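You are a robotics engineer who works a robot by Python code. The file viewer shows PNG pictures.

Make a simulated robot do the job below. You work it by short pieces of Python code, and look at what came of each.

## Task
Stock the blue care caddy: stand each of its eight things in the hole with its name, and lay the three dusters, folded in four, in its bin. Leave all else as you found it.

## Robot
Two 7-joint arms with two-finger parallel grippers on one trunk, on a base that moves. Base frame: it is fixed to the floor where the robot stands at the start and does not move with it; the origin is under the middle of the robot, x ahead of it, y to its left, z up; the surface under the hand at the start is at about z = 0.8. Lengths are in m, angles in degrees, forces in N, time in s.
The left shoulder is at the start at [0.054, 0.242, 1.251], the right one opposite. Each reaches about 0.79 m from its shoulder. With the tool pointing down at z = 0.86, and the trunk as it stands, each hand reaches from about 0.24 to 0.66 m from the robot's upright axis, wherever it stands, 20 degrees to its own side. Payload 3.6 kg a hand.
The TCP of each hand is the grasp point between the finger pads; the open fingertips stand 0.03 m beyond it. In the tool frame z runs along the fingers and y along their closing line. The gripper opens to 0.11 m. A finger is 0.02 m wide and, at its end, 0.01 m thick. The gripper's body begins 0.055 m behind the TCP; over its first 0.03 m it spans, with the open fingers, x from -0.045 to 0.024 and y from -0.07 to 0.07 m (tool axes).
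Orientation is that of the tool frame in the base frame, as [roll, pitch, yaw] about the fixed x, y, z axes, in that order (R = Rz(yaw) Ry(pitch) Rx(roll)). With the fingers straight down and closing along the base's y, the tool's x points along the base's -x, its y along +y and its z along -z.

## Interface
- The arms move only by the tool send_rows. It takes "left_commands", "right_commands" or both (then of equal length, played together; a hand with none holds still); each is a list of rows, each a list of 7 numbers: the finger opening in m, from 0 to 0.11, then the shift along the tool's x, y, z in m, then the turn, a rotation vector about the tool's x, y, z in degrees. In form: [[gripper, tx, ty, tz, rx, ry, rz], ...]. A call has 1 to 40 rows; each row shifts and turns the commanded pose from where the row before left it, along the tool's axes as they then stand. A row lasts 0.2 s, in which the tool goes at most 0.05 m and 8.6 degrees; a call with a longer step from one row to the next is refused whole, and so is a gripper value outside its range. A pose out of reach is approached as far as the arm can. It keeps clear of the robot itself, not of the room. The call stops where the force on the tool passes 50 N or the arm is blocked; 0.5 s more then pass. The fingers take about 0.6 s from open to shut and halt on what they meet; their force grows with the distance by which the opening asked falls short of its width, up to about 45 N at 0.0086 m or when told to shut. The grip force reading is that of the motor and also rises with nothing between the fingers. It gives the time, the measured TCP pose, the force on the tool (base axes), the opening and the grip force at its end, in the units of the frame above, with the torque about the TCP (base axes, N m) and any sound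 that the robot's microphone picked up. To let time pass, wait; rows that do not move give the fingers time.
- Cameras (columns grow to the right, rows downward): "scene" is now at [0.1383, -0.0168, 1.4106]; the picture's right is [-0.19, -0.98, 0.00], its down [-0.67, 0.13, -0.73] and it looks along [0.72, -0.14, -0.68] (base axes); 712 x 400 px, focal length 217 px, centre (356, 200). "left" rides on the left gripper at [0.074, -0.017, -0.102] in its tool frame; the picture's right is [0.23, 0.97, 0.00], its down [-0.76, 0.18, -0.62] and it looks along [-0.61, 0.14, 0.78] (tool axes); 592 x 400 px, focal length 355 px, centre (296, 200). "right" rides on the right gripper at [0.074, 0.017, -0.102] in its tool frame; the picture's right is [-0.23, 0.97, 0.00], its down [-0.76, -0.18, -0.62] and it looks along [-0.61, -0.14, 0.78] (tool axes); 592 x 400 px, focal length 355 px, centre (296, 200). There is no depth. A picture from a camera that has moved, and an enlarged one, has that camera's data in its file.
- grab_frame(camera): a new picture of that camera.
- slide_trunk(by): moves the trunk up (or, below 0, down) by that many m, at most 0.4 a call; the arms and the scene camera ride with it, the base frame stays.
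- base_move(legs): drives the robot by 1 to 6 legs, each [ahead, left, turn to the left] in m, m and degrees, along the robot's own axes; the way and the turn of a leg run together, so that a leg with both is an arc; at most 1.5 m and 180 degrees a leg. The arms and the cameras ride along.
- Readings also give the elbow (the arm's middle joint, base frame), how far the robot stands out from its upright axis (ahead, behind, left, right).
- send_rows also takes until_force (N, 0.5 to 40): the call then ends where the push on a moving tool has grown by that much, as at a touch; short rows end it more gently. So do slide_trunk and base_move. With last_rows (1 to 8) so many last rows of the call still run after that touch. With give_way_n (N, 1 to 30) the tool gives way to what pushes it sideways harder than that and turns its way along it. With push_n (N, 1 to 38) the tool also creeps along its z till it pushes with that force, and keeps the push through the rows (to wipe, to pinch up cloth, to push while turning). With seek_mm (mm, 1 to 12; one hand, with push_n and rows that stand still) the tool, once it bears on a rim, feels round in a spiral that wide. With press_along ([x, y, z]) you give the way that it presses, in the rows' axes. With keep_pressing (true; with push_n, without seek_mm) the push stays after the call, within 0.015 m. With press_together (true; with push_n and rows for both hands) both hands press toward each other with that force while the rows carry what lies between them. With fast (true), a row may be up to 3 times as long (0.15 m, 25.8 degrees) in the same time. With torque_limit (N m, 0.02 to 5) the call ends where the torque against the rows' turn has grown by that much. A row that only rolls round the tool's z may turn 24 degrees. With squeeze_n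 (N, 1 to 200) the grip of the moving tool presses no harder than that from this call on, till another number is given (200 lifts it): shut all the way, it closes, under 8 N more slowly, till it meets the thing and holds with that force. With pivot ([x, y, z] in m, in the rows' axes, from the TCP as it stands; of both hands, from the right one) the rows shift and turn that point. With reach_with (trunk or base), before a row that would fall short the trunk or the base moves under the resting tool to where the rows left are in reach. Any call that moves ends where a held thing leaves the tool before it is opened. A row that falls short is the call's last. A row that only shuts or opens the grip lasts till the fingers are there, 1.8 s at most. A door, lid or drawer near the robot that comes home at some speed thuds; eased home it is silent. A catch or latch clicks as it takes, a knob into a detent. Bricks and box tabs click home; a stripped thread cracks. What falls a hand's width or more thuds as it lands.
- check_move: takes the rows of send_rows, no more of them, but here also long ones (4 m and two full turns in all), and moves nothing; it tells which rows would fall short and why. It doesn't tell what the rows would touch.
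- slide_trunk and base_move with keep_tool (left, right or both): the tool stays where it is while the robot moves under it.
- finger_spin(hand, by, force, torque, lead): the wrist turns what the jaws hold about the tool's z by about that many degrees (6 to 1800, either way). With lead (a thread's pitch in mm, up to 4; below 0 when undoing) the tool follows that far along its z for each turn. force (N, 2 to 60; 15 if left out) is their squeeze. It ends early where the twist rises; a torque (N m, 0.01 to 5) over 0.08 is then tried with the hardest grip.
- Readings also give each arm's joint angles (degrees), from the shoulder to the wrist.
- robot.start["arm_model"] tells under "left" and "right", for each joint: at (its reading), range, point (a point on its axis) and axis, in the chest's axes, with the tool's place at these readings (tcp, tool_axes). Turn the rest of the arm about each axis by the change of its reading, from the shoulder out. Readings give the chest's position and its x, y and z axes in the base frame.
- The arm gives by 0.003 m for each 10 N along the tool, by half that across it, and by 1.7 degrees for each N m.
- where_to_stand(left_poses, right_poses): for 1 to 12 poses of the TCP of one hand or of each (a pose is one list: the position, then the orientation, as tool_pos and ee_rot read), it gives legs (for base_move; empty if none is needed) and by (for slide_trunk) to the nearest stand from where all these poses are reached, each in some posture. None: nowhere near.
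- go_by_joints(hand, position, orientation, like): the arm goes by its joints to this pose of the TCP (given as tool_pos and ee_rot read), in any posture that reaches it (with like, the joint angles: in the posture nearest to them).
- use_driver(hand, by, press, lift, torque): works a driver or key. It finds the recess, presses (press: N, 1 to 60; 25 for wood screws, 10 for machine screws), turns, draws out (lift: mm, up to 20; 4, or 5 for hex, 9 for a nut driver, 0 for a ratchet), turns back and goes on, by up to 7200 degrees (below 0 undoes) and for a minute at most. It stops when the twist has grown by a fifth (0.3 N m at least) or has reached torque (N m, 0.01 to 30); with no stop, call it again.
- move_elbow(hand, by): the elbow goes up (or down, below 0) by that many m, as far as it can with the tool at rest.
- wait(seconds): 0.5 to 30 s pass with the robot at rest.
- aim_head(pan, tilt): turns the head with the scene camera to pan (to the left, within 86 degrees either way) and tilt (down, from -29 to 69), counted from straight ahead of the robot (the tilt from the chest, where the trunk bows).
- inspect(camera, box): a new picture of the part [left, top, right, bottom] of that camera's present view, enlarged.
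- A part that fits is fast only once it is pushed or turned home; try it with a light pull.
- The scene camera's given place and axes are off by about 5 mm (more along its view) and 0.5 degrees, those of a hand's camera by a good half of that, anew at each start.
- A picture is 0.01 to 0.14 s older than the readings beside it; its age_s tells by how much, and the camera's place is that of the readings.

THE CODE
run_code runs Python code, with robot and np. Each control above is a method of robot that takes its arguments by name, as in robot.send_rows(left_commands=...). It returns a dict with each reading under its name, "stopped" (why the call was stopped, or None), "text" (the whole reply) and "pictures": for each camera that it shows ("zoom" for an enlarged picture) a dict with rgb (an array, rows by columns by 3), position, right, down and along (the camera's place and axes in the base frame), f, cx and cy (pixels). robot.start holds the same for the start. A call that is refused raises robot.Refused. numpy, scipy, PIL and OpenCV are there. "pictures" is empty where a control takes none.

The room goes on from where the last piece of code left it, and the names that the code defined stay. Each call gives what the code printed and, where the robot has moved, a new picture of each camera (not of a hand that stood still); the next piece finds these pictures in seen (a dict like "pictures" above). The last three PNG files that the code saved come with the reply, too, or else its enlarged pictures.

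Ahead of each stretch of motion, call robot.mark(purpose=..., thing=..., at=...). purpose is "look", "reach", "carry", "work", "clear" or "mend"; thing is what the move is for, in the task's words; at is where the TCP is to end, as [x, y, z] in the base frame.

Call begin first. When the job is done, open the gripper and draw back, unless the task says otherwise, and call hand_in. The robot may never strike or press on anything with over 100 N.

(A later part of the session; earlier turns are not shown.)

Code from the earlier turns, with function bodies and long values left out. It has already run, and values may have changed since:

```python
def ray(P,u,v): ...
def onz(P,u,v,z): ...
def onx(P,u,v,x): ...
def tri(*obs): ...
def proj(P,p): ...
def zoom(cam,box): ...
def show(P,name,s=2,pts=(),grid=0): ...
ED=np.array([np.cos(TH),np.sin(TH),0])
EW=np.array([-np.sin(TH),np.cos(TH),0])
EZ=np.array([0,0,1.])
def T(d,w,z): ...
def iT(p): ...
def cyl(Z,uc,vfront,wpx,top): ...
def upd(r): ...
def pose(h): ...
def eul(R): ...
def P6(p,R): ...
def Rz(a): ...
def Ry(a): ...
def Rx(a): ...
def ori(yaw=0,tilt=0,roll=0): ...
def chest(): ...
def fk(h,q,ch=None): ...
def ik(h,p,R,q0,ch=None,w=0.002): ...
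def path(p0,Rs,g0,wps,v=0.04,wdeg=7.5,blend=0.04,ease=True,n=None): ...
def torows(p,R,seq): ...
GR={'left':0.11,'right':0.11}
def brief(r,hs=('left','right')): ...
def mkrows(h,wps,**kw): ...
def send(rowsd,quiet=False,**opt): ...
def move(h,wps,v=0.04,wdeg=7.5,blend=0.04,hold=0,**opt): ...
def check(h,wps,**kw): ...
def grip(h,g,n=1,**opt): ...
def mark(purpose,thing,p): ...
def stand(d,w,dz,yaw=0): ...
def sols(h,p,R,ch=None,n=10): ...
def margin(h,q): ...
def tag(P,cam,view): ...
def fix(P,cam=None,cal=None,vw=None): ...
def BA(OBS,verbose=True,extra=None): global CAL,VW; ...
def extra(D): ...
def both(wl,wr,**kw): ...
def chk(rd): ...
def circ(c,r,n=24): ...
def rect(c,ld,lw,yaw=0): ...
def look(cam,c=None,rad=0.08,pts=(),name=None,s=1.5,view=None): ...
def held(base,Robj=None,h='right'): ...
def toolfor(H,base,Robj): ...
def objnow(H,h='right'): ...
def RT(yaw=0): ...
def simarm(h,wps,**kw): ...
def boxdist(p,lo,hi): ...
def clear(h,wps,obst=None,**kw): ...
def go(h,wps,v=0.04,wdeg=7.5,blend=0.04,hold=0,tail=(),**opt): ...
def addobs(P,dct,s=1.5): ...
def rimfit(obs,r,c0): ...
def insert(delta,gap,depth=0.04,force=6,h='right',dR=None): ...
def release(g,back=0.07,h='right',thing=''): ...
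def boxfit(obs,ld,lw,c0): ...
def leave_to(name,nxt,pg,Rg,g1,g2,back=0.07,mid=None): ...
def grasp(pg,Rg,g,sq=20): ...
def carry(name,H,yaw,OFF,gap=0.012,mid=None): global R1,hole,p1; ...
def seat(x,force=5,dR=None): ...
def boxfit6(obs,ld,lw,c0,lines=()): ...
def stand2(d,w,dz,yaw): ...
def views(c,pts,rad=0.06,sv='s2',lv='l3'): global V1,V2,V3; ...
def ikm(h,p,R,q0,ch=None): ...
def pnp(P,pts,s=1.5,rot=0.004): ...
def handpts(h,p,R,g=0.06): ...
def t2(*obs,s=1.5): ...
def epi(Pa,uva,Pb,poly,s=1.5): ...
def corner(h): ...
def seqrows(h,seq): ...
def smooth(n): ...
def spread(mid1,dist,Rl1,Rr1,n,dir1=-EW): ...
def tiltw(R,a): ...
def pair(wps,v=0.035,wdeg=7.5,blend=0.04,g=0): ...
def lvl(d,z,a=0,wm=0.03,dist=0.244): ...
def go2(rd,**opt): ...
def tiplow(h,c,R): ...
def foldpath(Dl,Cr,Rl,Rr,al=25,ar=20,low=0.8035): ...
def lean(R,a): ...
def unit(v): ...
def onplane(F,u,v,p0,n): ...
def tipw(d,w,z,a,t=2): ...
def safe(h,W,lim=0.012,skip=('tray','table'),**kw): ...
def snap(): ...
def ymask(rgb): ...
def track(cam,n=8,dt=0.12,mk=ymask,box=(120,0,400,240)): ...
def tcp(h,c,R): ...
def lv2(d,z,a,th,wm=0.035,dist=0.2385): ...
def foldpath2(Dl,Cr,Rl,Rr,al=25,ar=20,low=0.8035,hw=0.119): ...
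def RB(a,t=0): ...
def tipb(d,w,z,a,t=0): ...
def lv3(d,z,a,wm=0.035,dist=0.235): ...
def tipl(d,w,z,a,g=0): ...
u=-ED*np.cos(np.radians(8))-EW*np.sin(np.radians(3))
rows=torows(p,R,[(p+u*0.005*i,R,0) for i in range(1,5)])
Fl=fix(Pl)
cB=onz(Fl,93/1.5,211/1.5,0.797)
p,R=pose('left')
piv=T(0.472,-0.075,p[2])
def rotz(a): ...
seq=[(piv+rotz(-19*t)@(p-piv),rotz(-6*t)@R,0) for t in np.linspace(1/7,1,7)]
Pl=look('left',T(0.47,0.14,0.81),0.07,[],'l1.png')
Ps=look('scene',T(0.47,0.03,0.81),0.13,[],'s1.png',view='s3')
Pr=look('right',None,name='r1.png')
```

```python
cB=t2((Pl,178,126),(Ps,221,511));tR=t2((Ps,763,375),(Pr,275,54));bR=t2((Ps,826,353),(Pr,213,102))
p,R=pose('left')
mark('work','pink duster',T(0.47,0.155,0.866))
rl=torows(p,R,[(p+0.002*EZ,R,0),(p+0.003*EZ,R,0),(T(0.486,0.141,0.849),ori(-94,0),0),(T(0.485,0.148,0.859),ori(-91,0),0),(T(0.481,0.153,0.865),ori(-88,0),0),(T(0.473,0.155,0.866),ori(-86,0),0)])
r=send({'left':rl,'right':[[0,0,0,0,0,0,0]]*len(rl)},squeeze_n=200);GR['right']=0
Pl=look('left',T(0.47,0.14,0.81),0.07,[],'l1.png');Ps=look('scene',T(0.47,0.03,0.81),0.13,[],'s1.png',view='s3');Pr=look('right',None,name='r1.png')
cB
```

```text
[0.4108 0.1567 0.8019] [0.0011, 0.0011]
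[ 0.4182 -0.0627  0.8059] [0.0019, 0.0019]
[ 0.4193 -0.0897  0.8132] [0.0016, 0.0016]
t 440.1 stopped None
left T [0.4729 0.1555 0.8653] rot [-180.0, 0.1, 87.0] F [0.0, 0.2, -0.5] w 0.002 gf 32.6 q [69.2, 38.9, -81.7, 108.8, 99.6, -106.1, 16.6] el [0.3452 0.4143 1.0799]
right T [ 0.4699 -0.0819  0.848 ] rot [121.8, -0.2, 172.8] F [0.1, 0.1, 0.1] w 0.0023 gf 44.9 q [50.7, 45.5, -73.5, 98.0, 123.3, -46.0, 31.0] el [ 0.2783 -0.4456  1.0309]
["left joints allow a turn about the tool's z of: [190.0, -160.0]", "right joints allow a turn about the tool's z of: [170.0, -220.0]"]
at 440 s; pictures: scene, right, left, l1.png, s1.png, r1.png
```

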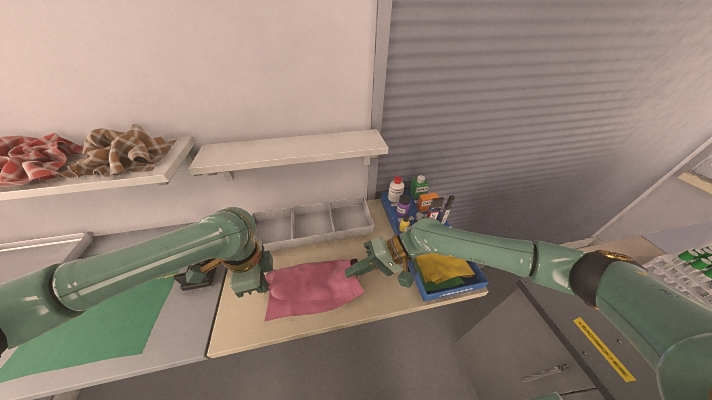

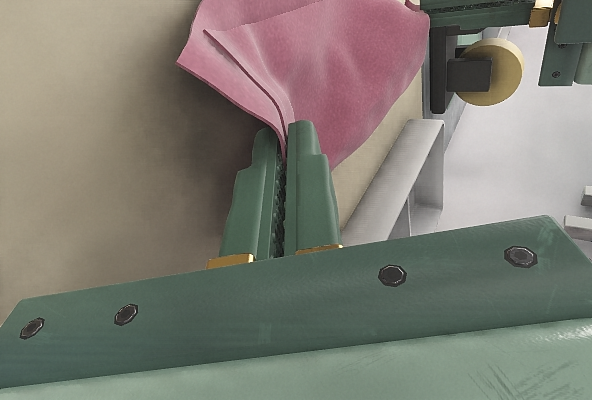

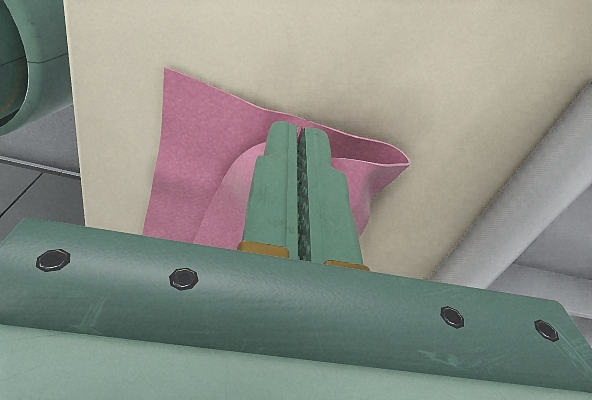

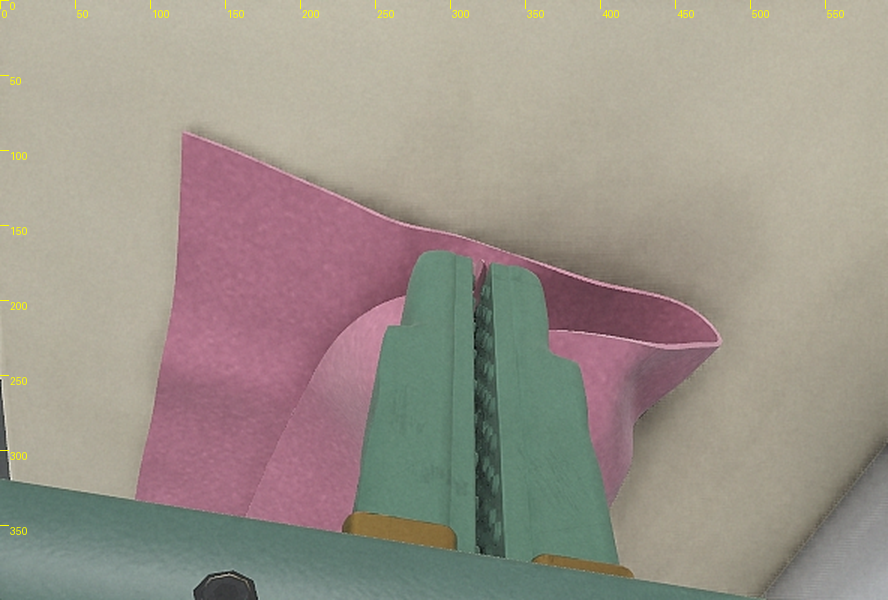

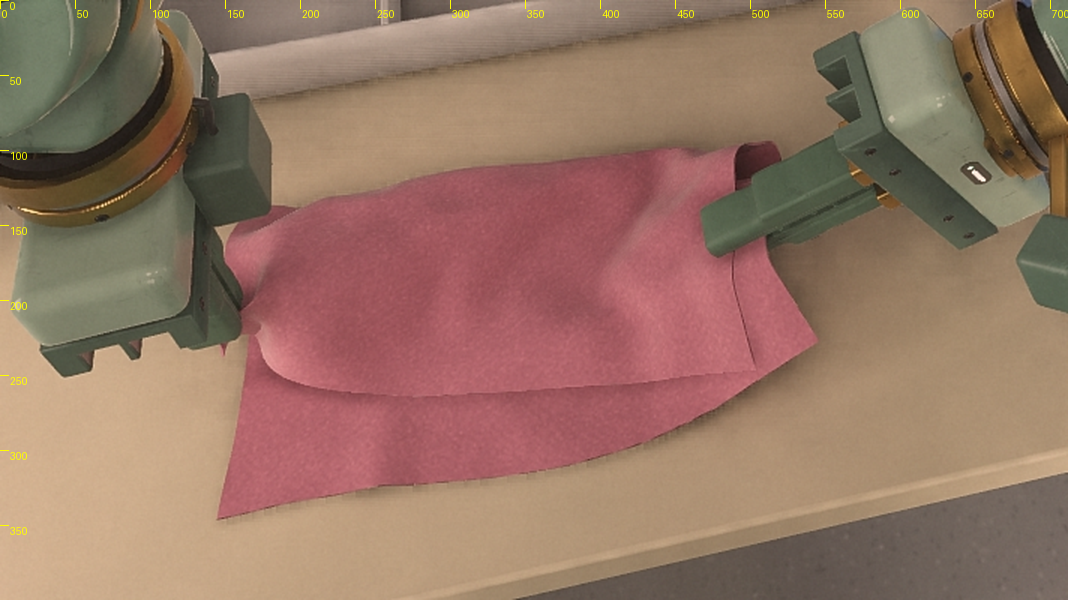

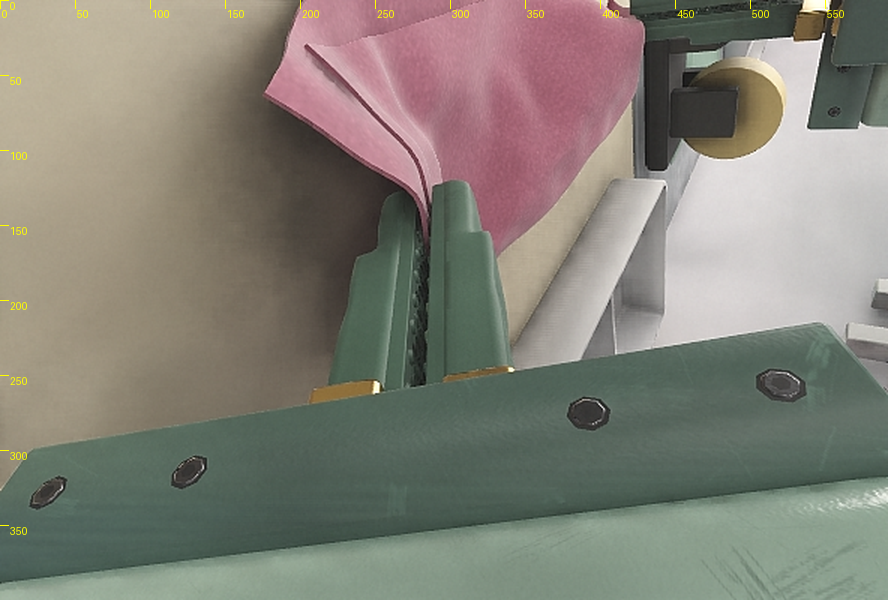

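```python
p,R=pose('left')
rl=torows(p,R,[(T(0.471,0.161,0.869),ori(-85,0),0),(T(0.463,0.163,0.870),ori(-84,0),0),(T(0.453,0.163,0.870),ori(-83,0),0),(T(0.443,0.162,0.870),ori(-82,0),0)])
mark('work','pink duster',T(0.443,0.162,0.870))
r=send({'left':rl})
Pl=look('left',T(0.46,0.14,0.81),0.07,[],'l1.png');Ps=look('scene',T(0.47,0.03,0.81),0.13,[],'s1.png',view='s3');Pr=look('right',None,name='r1.png')
```

```text
t 441.5 stopped None
left T [0.4431 0.162  0.8695] rot [-179.8, 0.0, 90.8] F [-0.3, -0.1, -0.5] w 0.002 gf 32.6 q [69.0, 42.3, -83.2, 116.0, 99.4, -106.3, 24.7] el [0.3339 0.4299 1.083 ]
["left joints allow a turn about the tool's z of: [200.0, -150.0]"]
at 441 s; pictures: scene, left, l1.png, s1.png, r1.png
```

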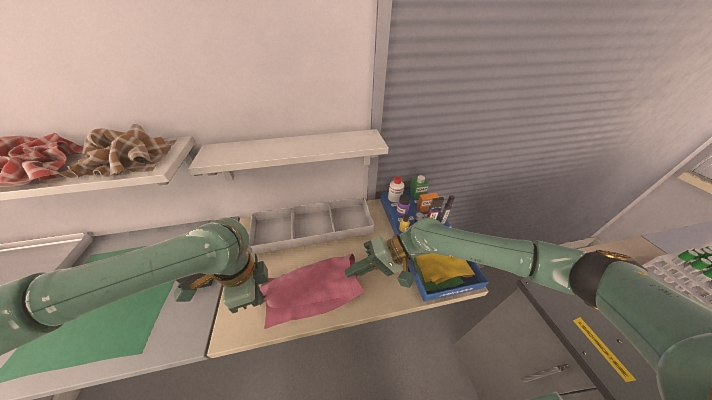

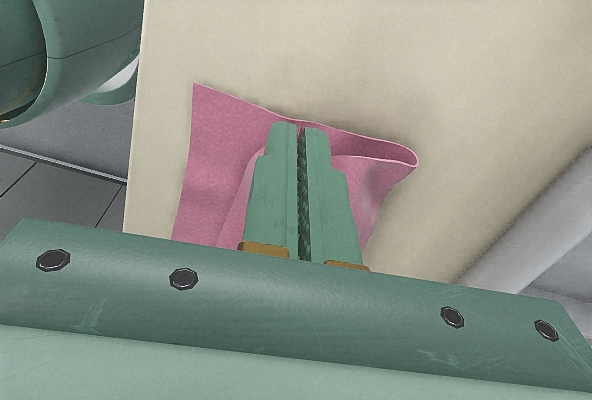

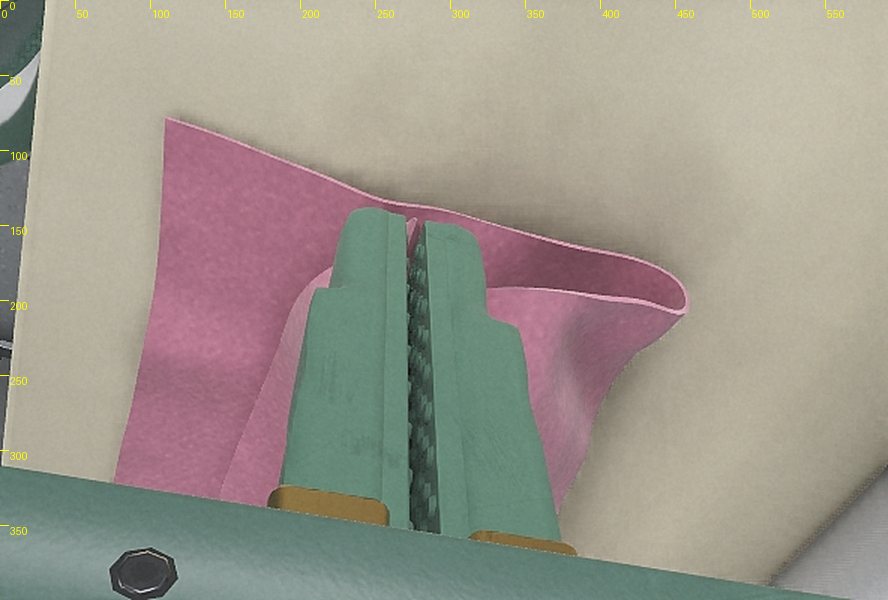

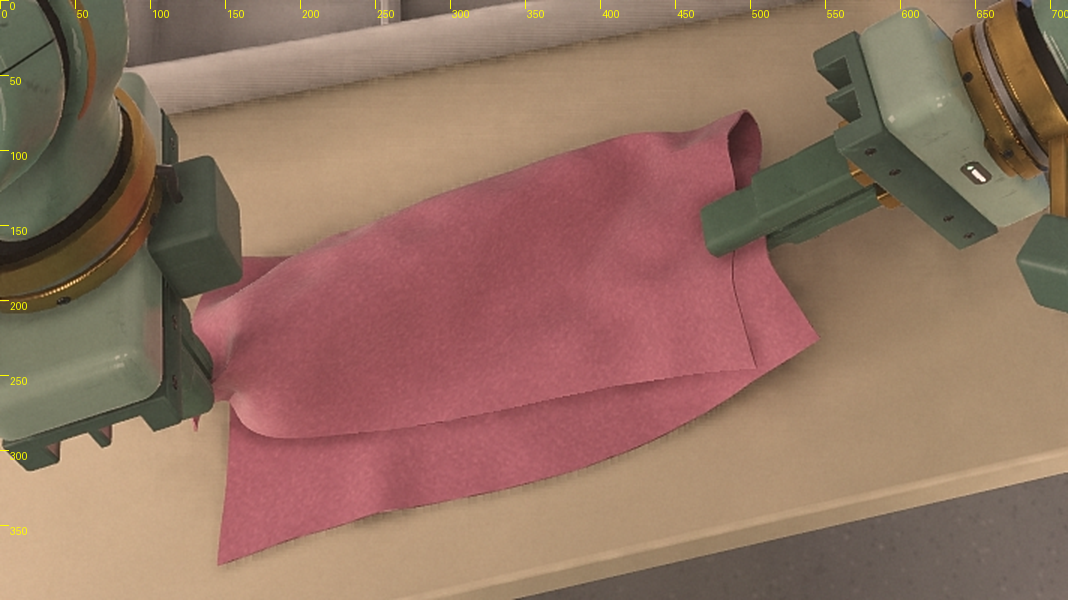

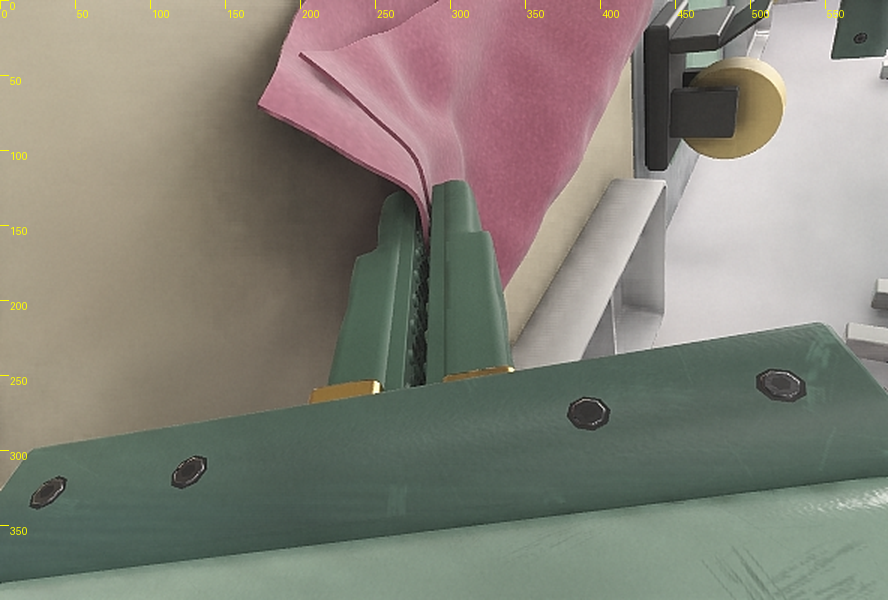

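```python
pl,Rl=pose('left');pr,Rr=pose('right')
mark('work','pink duster',T(0.457,0.158,0.839))
rl=torows(pl,Rl,[(T(0.451,0.161,0.860),Rl,0),(T(0.457,0.159,0.848),Rl,0),(T(0.457,0.158,0.839),Rl,0)])
r=send({'left':rl},quiet=True)
pl,Rl=pose('left')
rr=torows(pr,Rr,[(pr,Rr,0.013),(pr+0.005*EW,Rr,0.013),(pr+0.011*EW-0.001*EZ,Rr,0.013),(pr+0.017*EW-0.002*EZ,Rr,0.013),(pr+0.019*EW-0.002*EZ,Rr,0.013)])
rl=torows(pl,Rl,[(pl,Rl,0),(pl,Rl,0),(pl,Rl,0.02),(pl+0.004*EZ,Rl,0.024),(pl+0.028*EZ-0.01*ED,Rl,0.024)])
r=send({'left':rl,'right':rr});GR['right']=0.013;GR['left']=0.024
Pl=look('left',T(0.45,0.14,0.81),0.07,[],'l1.png');Ps=look('scene',T(0.47,0.03,0.81),0.13,[],'s1.png',view='s3');Pr=look('right',None,name='r1.png')
```

```text
t 444.1 stopped None
left T [0.4475 0.1577 0.8677] rot [-179.9, 0.0, 90.8] F [-0.2, 0.4, -0.3] w 0.0238 gf 0.0 q [69.1, 41.2, -83.4, 114.7, 99.2, -106.1, 24.3] el [0.3378 0.4242 1.0822]
right T [ 0.4698 -0.0635  0.8461] rot [121.8, -0.2, 172.8] F [0.4, -0.2, 0.1] w 0.0135 gf 0.1 q [51.4, 43.0, -74.7, 97.6, 120.3, -44.4, 33.4] el [ 0.2862 -0.4347  1.027 ]
["left joints allow a turn about the tool's z of: [200.0, -150.0]", "right joints allow a turn about the tool's z of: [170.0, -220.0]"]
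at 444 s; pictures: scene, right, left, l1.png, s1.png, r1.png
```

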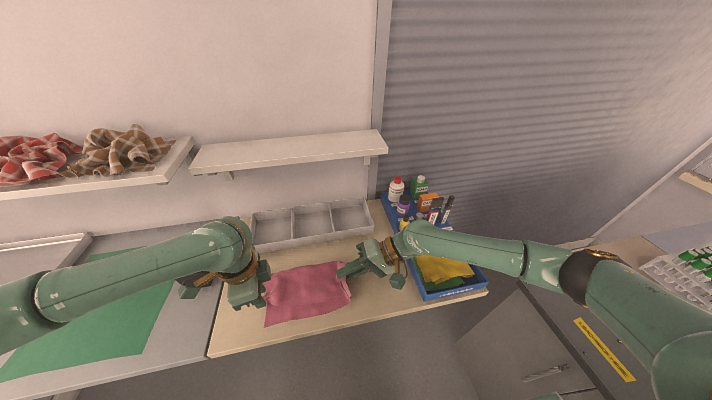

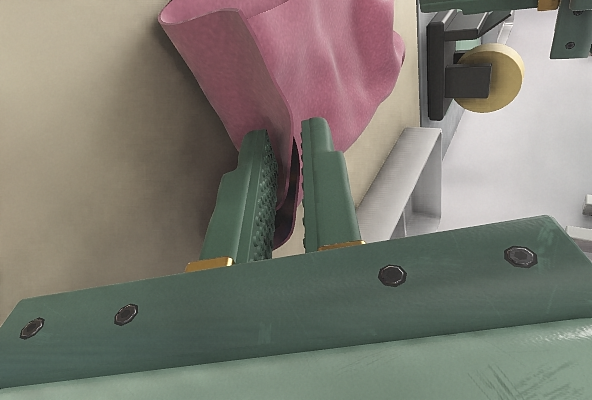

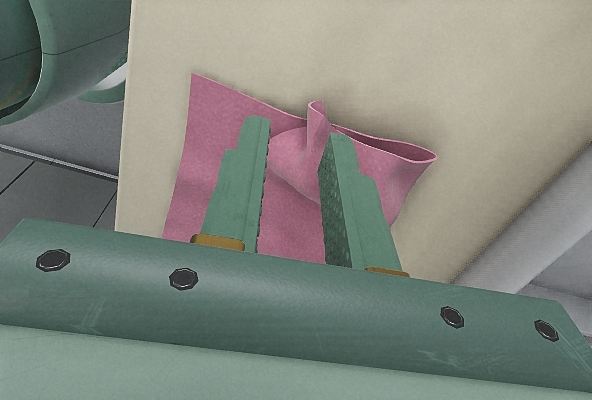

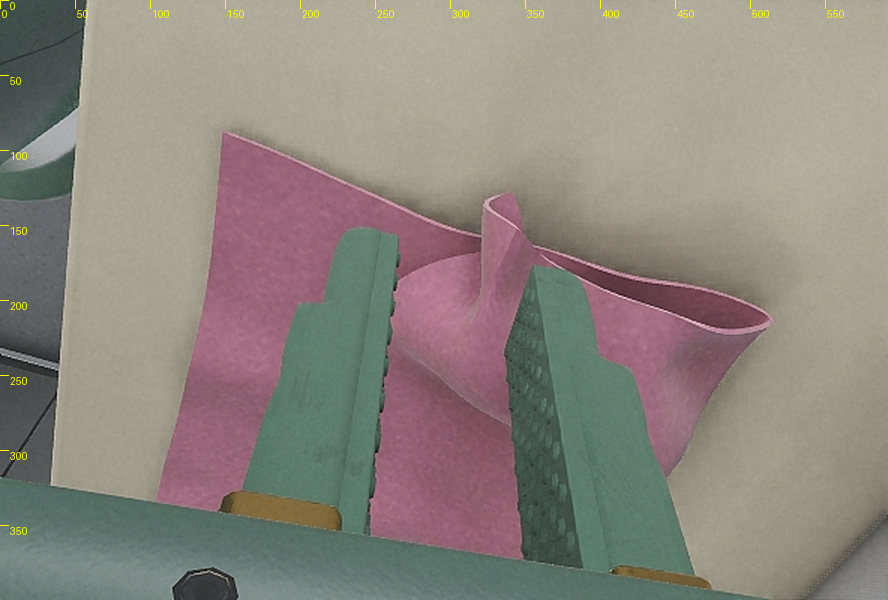

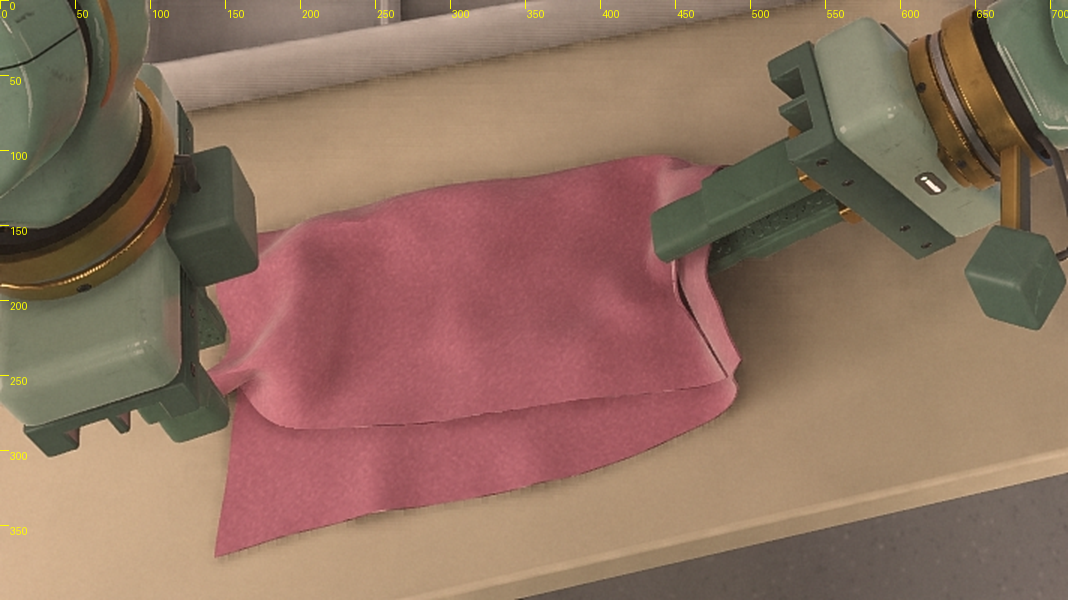

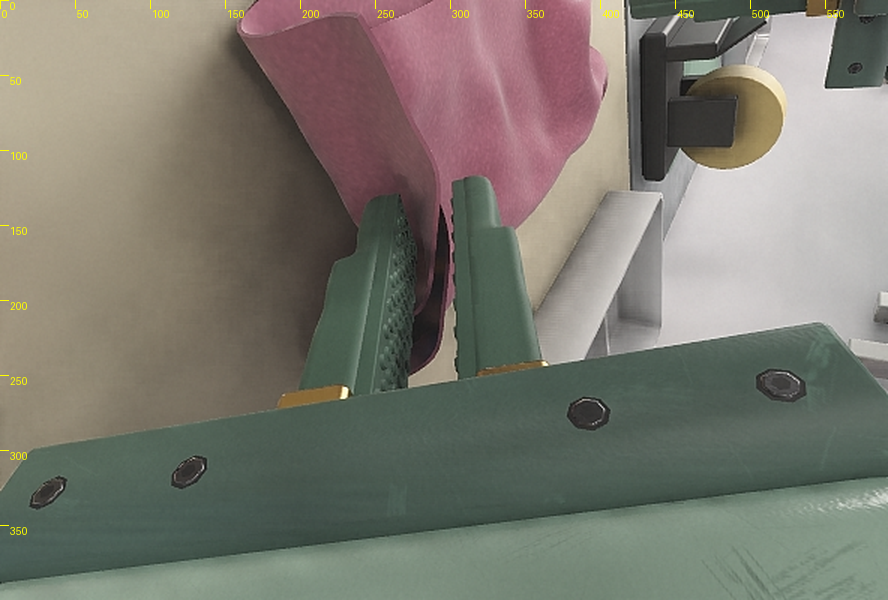

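```python
Ps1=look('scene',T(0.45,0.14,0.815),0.05,[],'s1.png',view='s3');Ps2=look('scene',T(0.46,-0.05,0.82),0.055,[],'s2.png',view='s3')
Pl=look('left',T(0.455,0.155,0.815),0.03,[],'l1.png')
```

```text
at 444 s; pictures: s1.png, s2.png, l1.png
```

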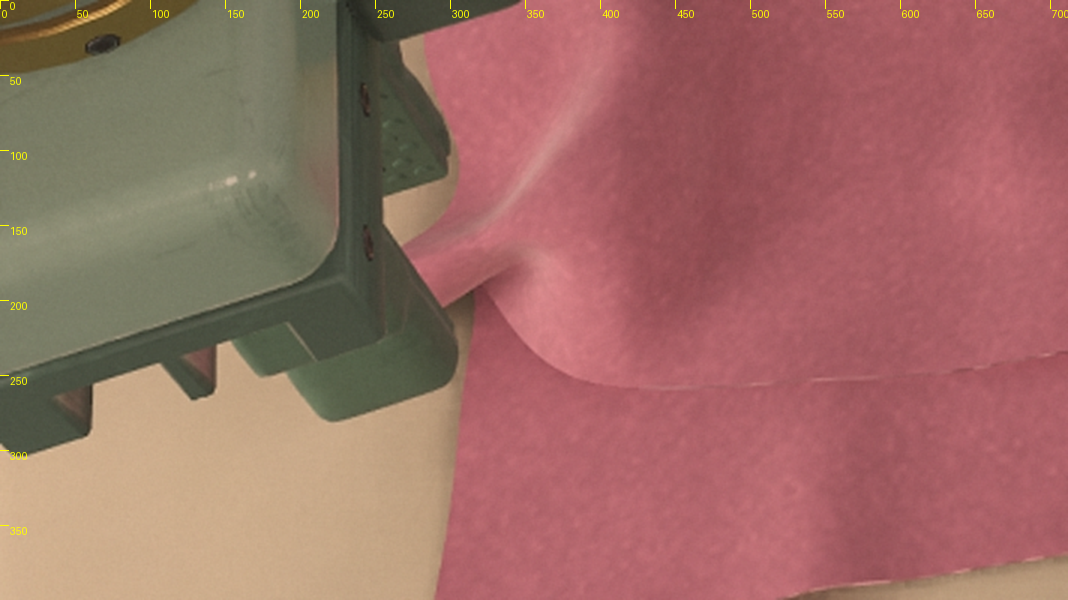

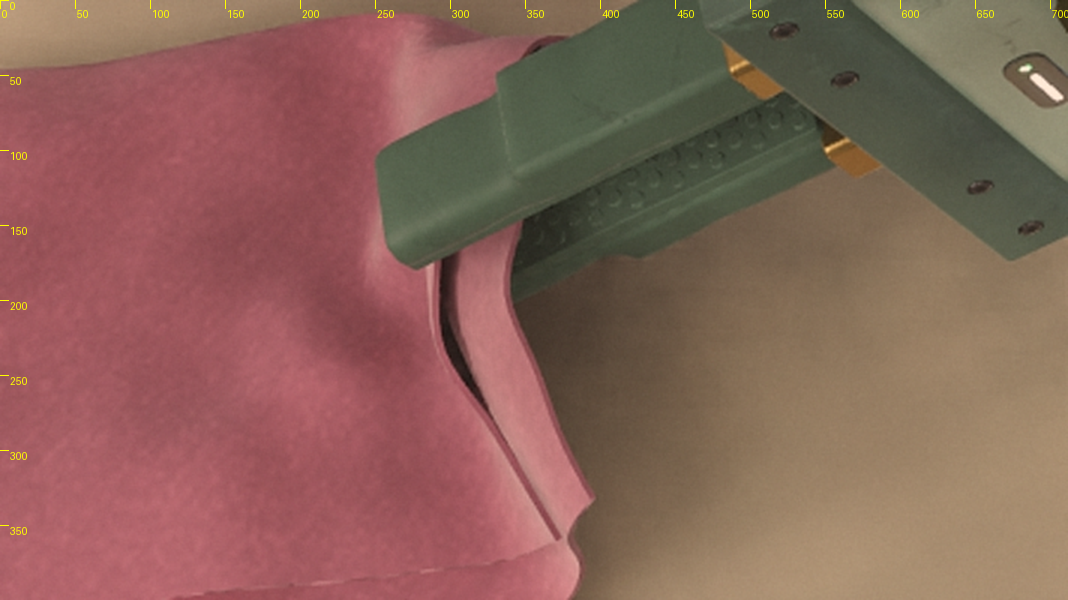

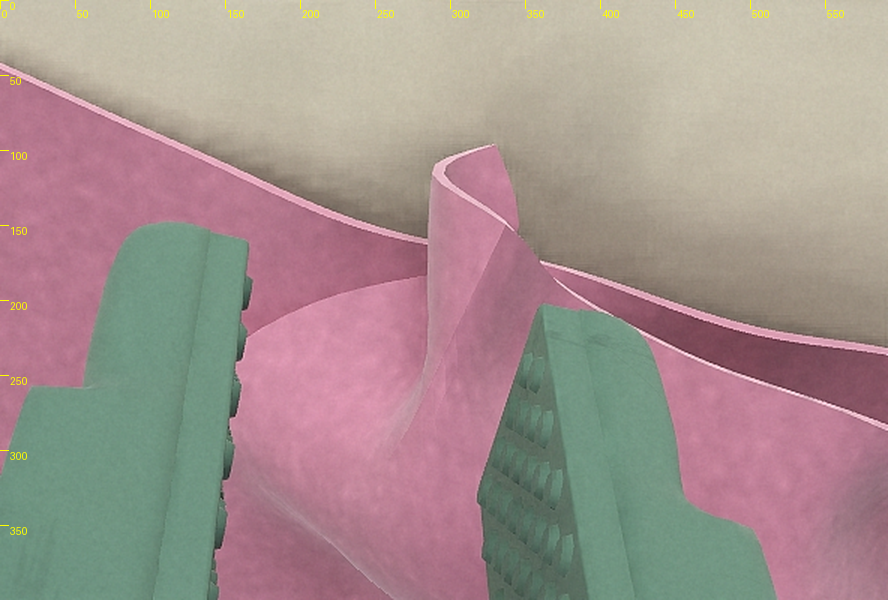

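```python
Pr=look('right',T(0.46,-0.045,0.83),0.035,[],'r1.png')
Ps2=look('scene',T(0.46,-0.05,0.82),0.055,[],'s2.png',view='s3')
Pr0=look('right',None,name='r0.png')
```

```text
at 444 s; pictures: r1.png, s2.png, r0.png
```

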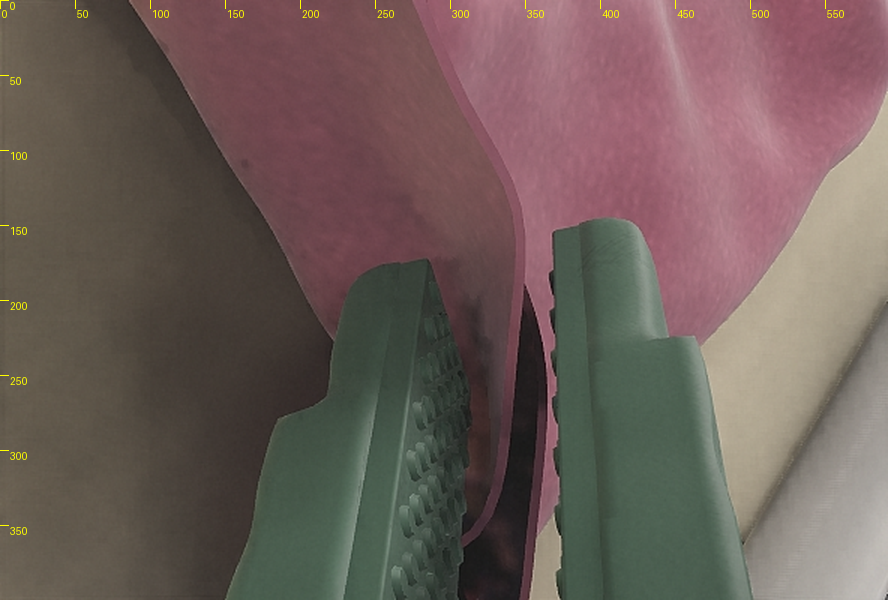

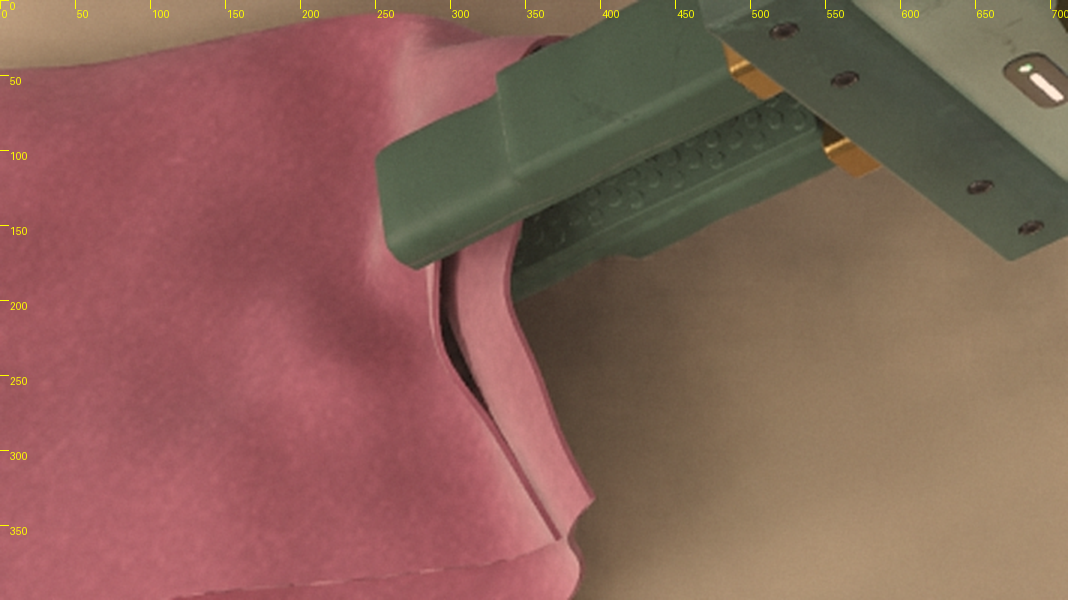

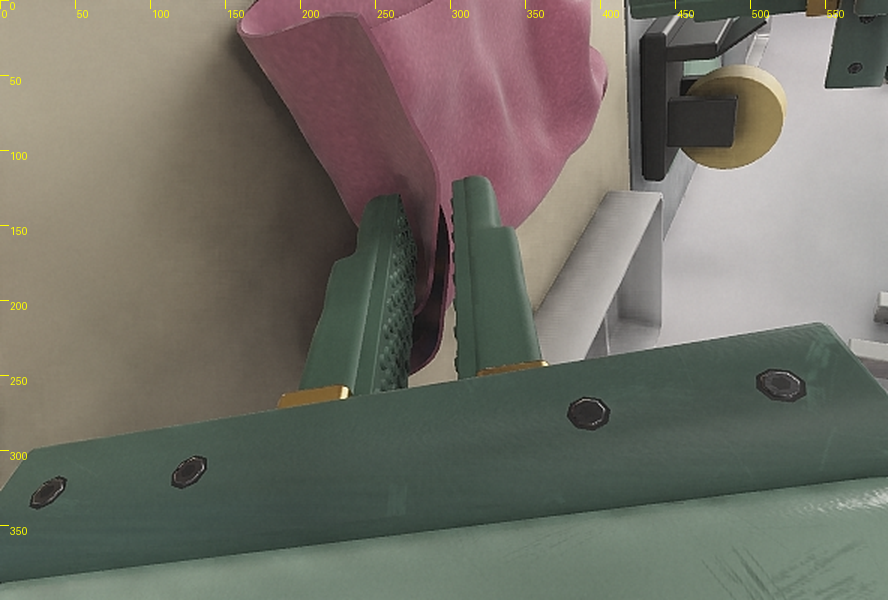

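```python
p,R=pose('right')
polyB=[(412,0),(460,90),(505,170),(519,215),(520,260),(513,330),(505,420),(498,480),(485,520),(465,542)]
polyT=[(524,285),(537,320),(544,370),(542,440),(535,520),(526,598)]
for uv in[(545,400),(520,335),(507,290),(510,255),(518,222)]:
    e=epi(Ps2,uv,Pr,polyB);print('  B tool',(R.T@(e-p)).round(4))
for uv in[(445,350),(437,310),(438,285),(440,262)]:
    e=epi(Ps2,uv,Pr,polyT);print('  T tool',(R.T@(e-p)).round(4))
Fs=fix(Ps2);Fr=fix(Pr)
for nm,y in(('up',0.0068),('lo',-0.0068)):
    q=p+R@np.array([0.01,y,0.03]);print(nm,np.round(np.array(proj(Fs,q))*1.5),np.round(np.array(proj(Fr,q))*1.5))
```

```text
[ 0.431  -0.0474  0.8422] 0.0 [447.  65.]
  B tool [0.0389 0.005  0.0157]
[ 0.4423 -0.045   0.8436] 0.0001 [500. 162.]
  B tool [0.0276 0.0075 0.017 ]
[ 0.4513 -0.0442  0.8428] 0.0 [519. 237.]
  B tool [0.0186 0.0073 0.0181]
[ 0.4582 -0.0458  0.8414] 0.0001 [516. 299.]
  B tool [0.0117 0.0053 0.0175]
[ 0.4646 -0.0482  0.8403] 0.0001 [511. 358.]
  B tool [0.0052 0.0031 0.016 ]
[ 0.4563 -0.0342  0.8316] 0.0076 [524. 285.]
  T tool [0.0136 0.0031 0.0326]
[ 0.4605 -0.033   0.8314] 0.0043 [524. 285.]
  T tool [0.0094 0.0035 0.0336]
[ 0.4624 -0.0333  0.8321] 0.0022 [524. 285.]
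  T tool [0.0075 0.004  0.0331]
[ 0.464  -0.0338  0.8331] 0.0003 [524. 285.]
  T tool [0.0059 0.0046 0.0321]
up [446. 273.] [533. 257.]
lo [488. 296.] [424. 281.]
at 444 s; pictures: none, as the robot has not moved
```

```python
pl,Rl=pose('left');pr,Rr=pose('right')
wr=[(T(0.47,-0.088,0.844),RB(56),0.013),(T(0.468,-0.118,0.846),RB(52),0.013),(T(0.455,-0.115,0.868),RB(45),0.006),(T(0.44,-0.08,0.866),RB(38),0.0)]
wl=[(T(0.43,0.157,0.875),ori(-85,0),0.02),(T(0.392,0.15,0.86),ori(-90,0),0.0)]
safe('right',wr,skip=('tray',),lim=0.008);safe('left',wl)
rd=both(wl,wr,v=0.016,wdeg=5,blend=0.012);chk(rd);print(len(rd['left']))
mark('reach','pink duster',wr[-1][0])
r=go2(rd)
Pl=look('left',T(0.41,0.14,0.80),0.06,[],'l1.png');Ps=look('scene',T(0.46,0.03,0.81),0.13,[],'s1.png',view='s3');Pr=look('right',None,name='r1.png')
```

```text
right {'shelf': 0.17, 'tshelf': 0.396, 'wall': 0.245, 'tray': 0.103, 'items': 0.118, 'front': 0.064, 'table': 0.01, 'brush': 0.077, 'caddy': 0.018} q [ 73.  46. -96. 113.  95. -47.  73.]
left {'shelf': 0.179, 'tshelf': 0.16, 'wall': 0.269, 'tray': 0.148, 'items': 0.384, 'front': 0.363, 'table': 0.032, 'brush': 0.444, 'caddy': 0.339} q [  72.   43.  -93.  125.   94. -102.   26.]
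every row is in reach
9
t 446.5 stopped None
left T [0.3913 0.1501 0.8599] rot [-179.9, 0.1, 83.2] F [-0.1, 0.3, -0.3] w 0.0 gf 32.9 q [66.5, 42.9, -86.8, 125.0, 95.1, -106.9, 26.5] el [0.3268 0.4321 1.073 ]
right T [ 0.4399 -0.0801  0.8666] rot [142.1, 0.3, 173.0] F [0.2, -0.2, 0.2] w 0.0 gf 34.5 q [65.0, 46.6, -85.8, 113.4, 94.0, -54.4, 74.0] el [ 0.309  -0.4488  1.0749]
["left joints allow a turn about the tool's z of: [200.0, -140.0]", "right joints allow a turn about the tool's z of: [100.0, -240.0]"]
at 446 s; pictures: scene, right, left, l1.png, s1.png, r1.png
```

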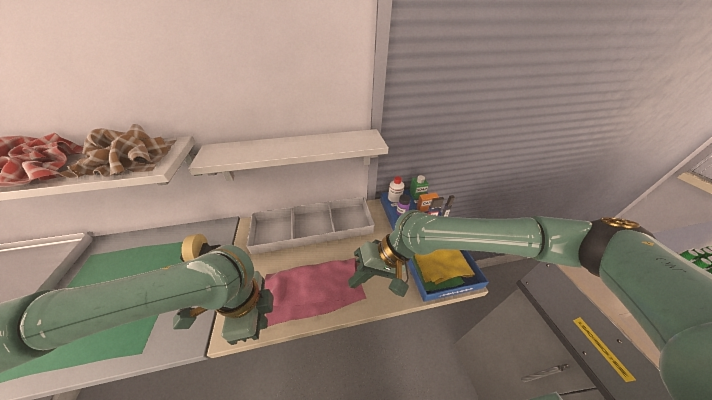

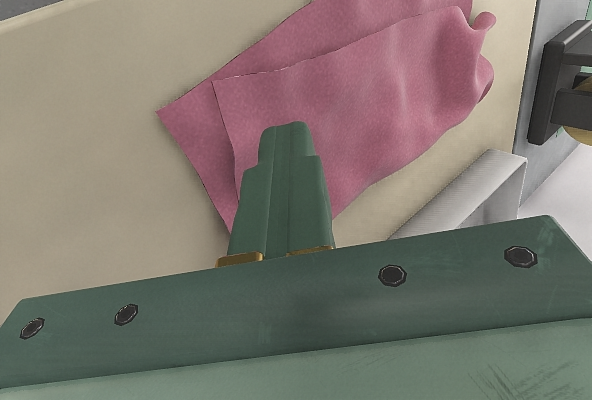

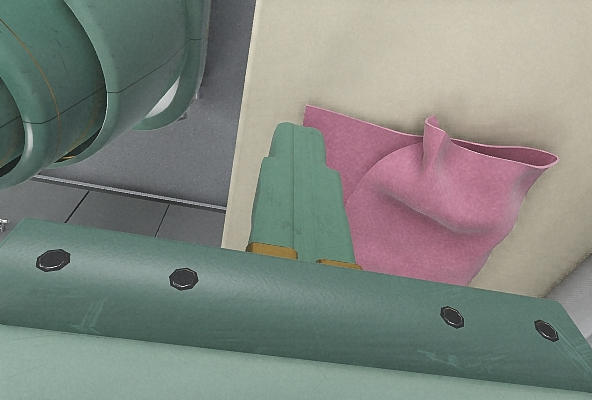

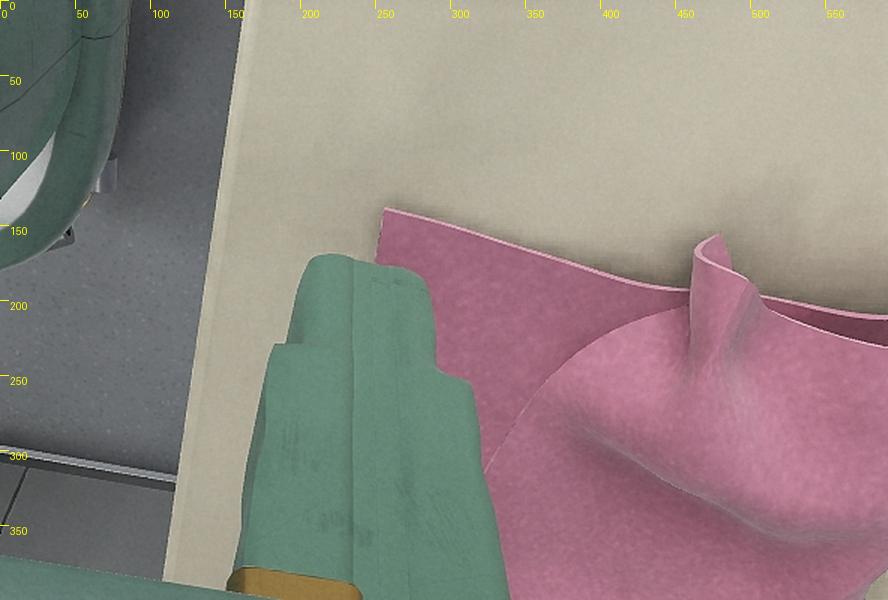

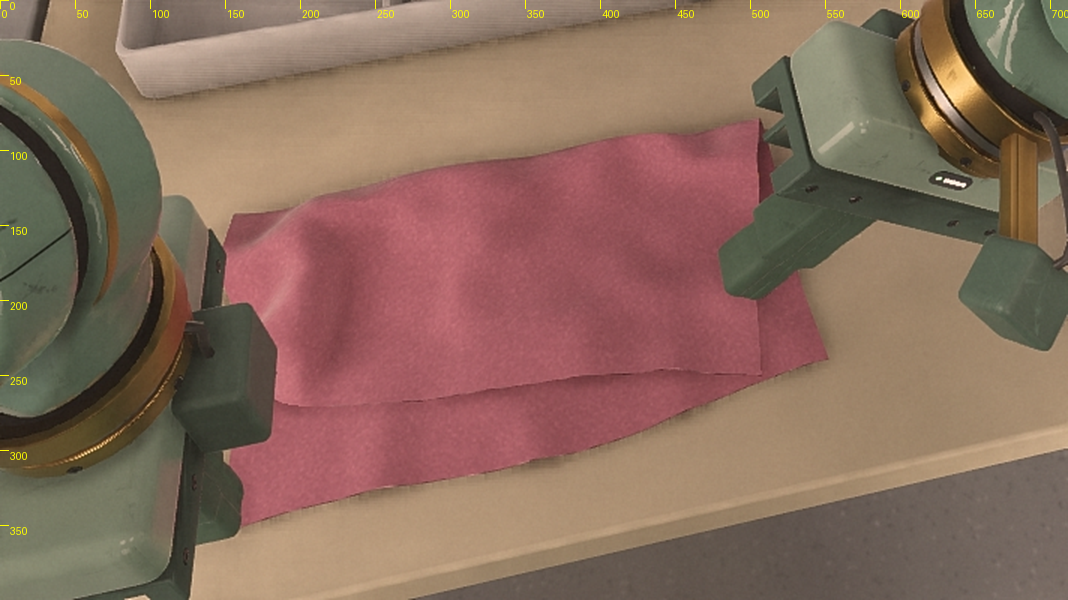

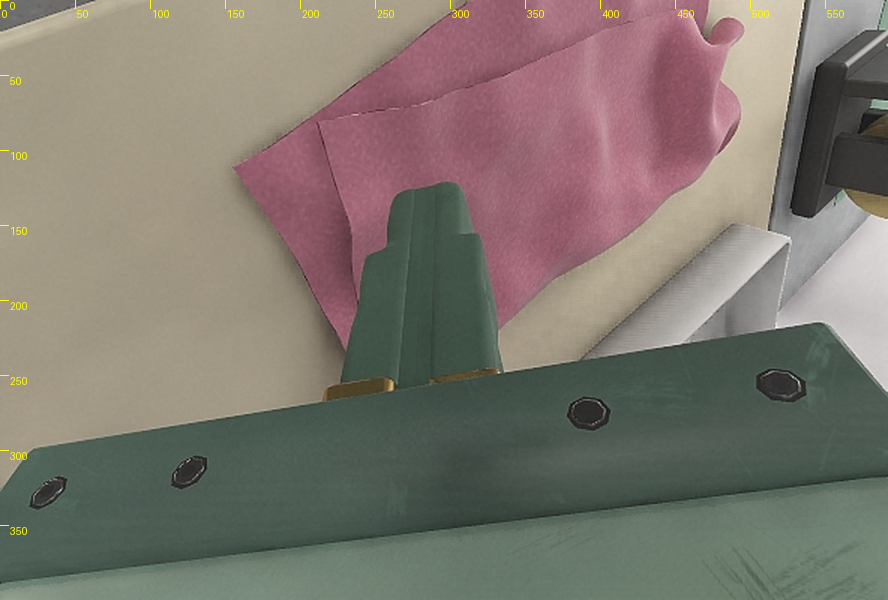

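```python
Fl=fix(Pl);Fs=fix(Ps)
cB=onz(Fl,385/1.5,209/1.5,0.802);print('BL',iT(cB))
tR=t2((Ps,761,375),(Pr,318,122));bR=t2((Ps,828,358),(Pr,233,167))
for n,(u,v,z) in dict(t0=(310,406,0.804),t1=(450,397,0.803),t2=(600,376,0.803),b0=(250,523,0.801),b1=(450,480,0.801),b2=(600,446,0.801),sL=(233,215,0.805),s1=(450,168,0.812),s2=(650,133,0.812),sR=(759,120,0.812)).items():
    print(n,iT(onz(Fs,u/1.5,v/1.5,z)).round(3))
```

```text
BL [0.3935 0.1568 0.802 ]
[ 0.4167 -0.0622  0.7899] [0.0008, 0.0008]
[ 0.4201 -0.0929  0.7844] [0.001, 0.001]
t0 [0.436 0.124 0.804]
t1 [0.429 0.067 0.803]
t2 [0.425 0.005 0.803]
b0 [0.397 0.145 0.801]
b1 [0.397 0.068 0.801]
b2 [0.398 0.008 0.801]
sL [0.529 0.163 0.805]
s1 [0.53  0.064 0.812]
s2 [ 0.53  -0.03   0.812]
sR [ 0.527 -0.083  0.812]
at 446 s; pictures: none, as the robot has not moved
```

```python
pl,Rl=pose('left');pr,Rr=pose('right')
pin=T(0.400,0.147,0.8355);pg=T(0.430,-0.054,0.838)
rl=torows(pl,Rl,[(T(0.398,0.148,0.848),Rl,0),(pin,Rl,0)])
rr=torows(pr,Rr,[(T(0.433,-0.061,0.853),Rr,0),(pg,Rr,0)])
mark('work','pink duster',pin)
r=send({'left':rl,'right':rr},quiet=True)
r=send({'left':[[0,0,0,0,0,0,0]]*3},push_n=8,keep_pressing=True)
Pl=look('left',T(0.41,0.14,0.80),0.06,[],'l1.png');Ps=look('scene',T(0.46,0.03,0.81),0.13,[],'s1.png',view='s3');Pr=look('right',None,name='r1.png')
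```

```text
t 448.2 stopped None
left T [0.4006 0.1471 0.8311] rot [179.9, 0.1, 83.3] F [-0.5, 1.5, 9.7] w 0.0 gf 32.8 q [63.0, 41.1, -86.8, 119.8, 90.0, -103.6, 22.1] el [0.3237 0.4246 1.0573]
["left joints allow a turn about the tool's z of: [190.0, -150.0]"]
at 448 s; pictures: scene, right, left, l1.png, s1.png, r1.png
```

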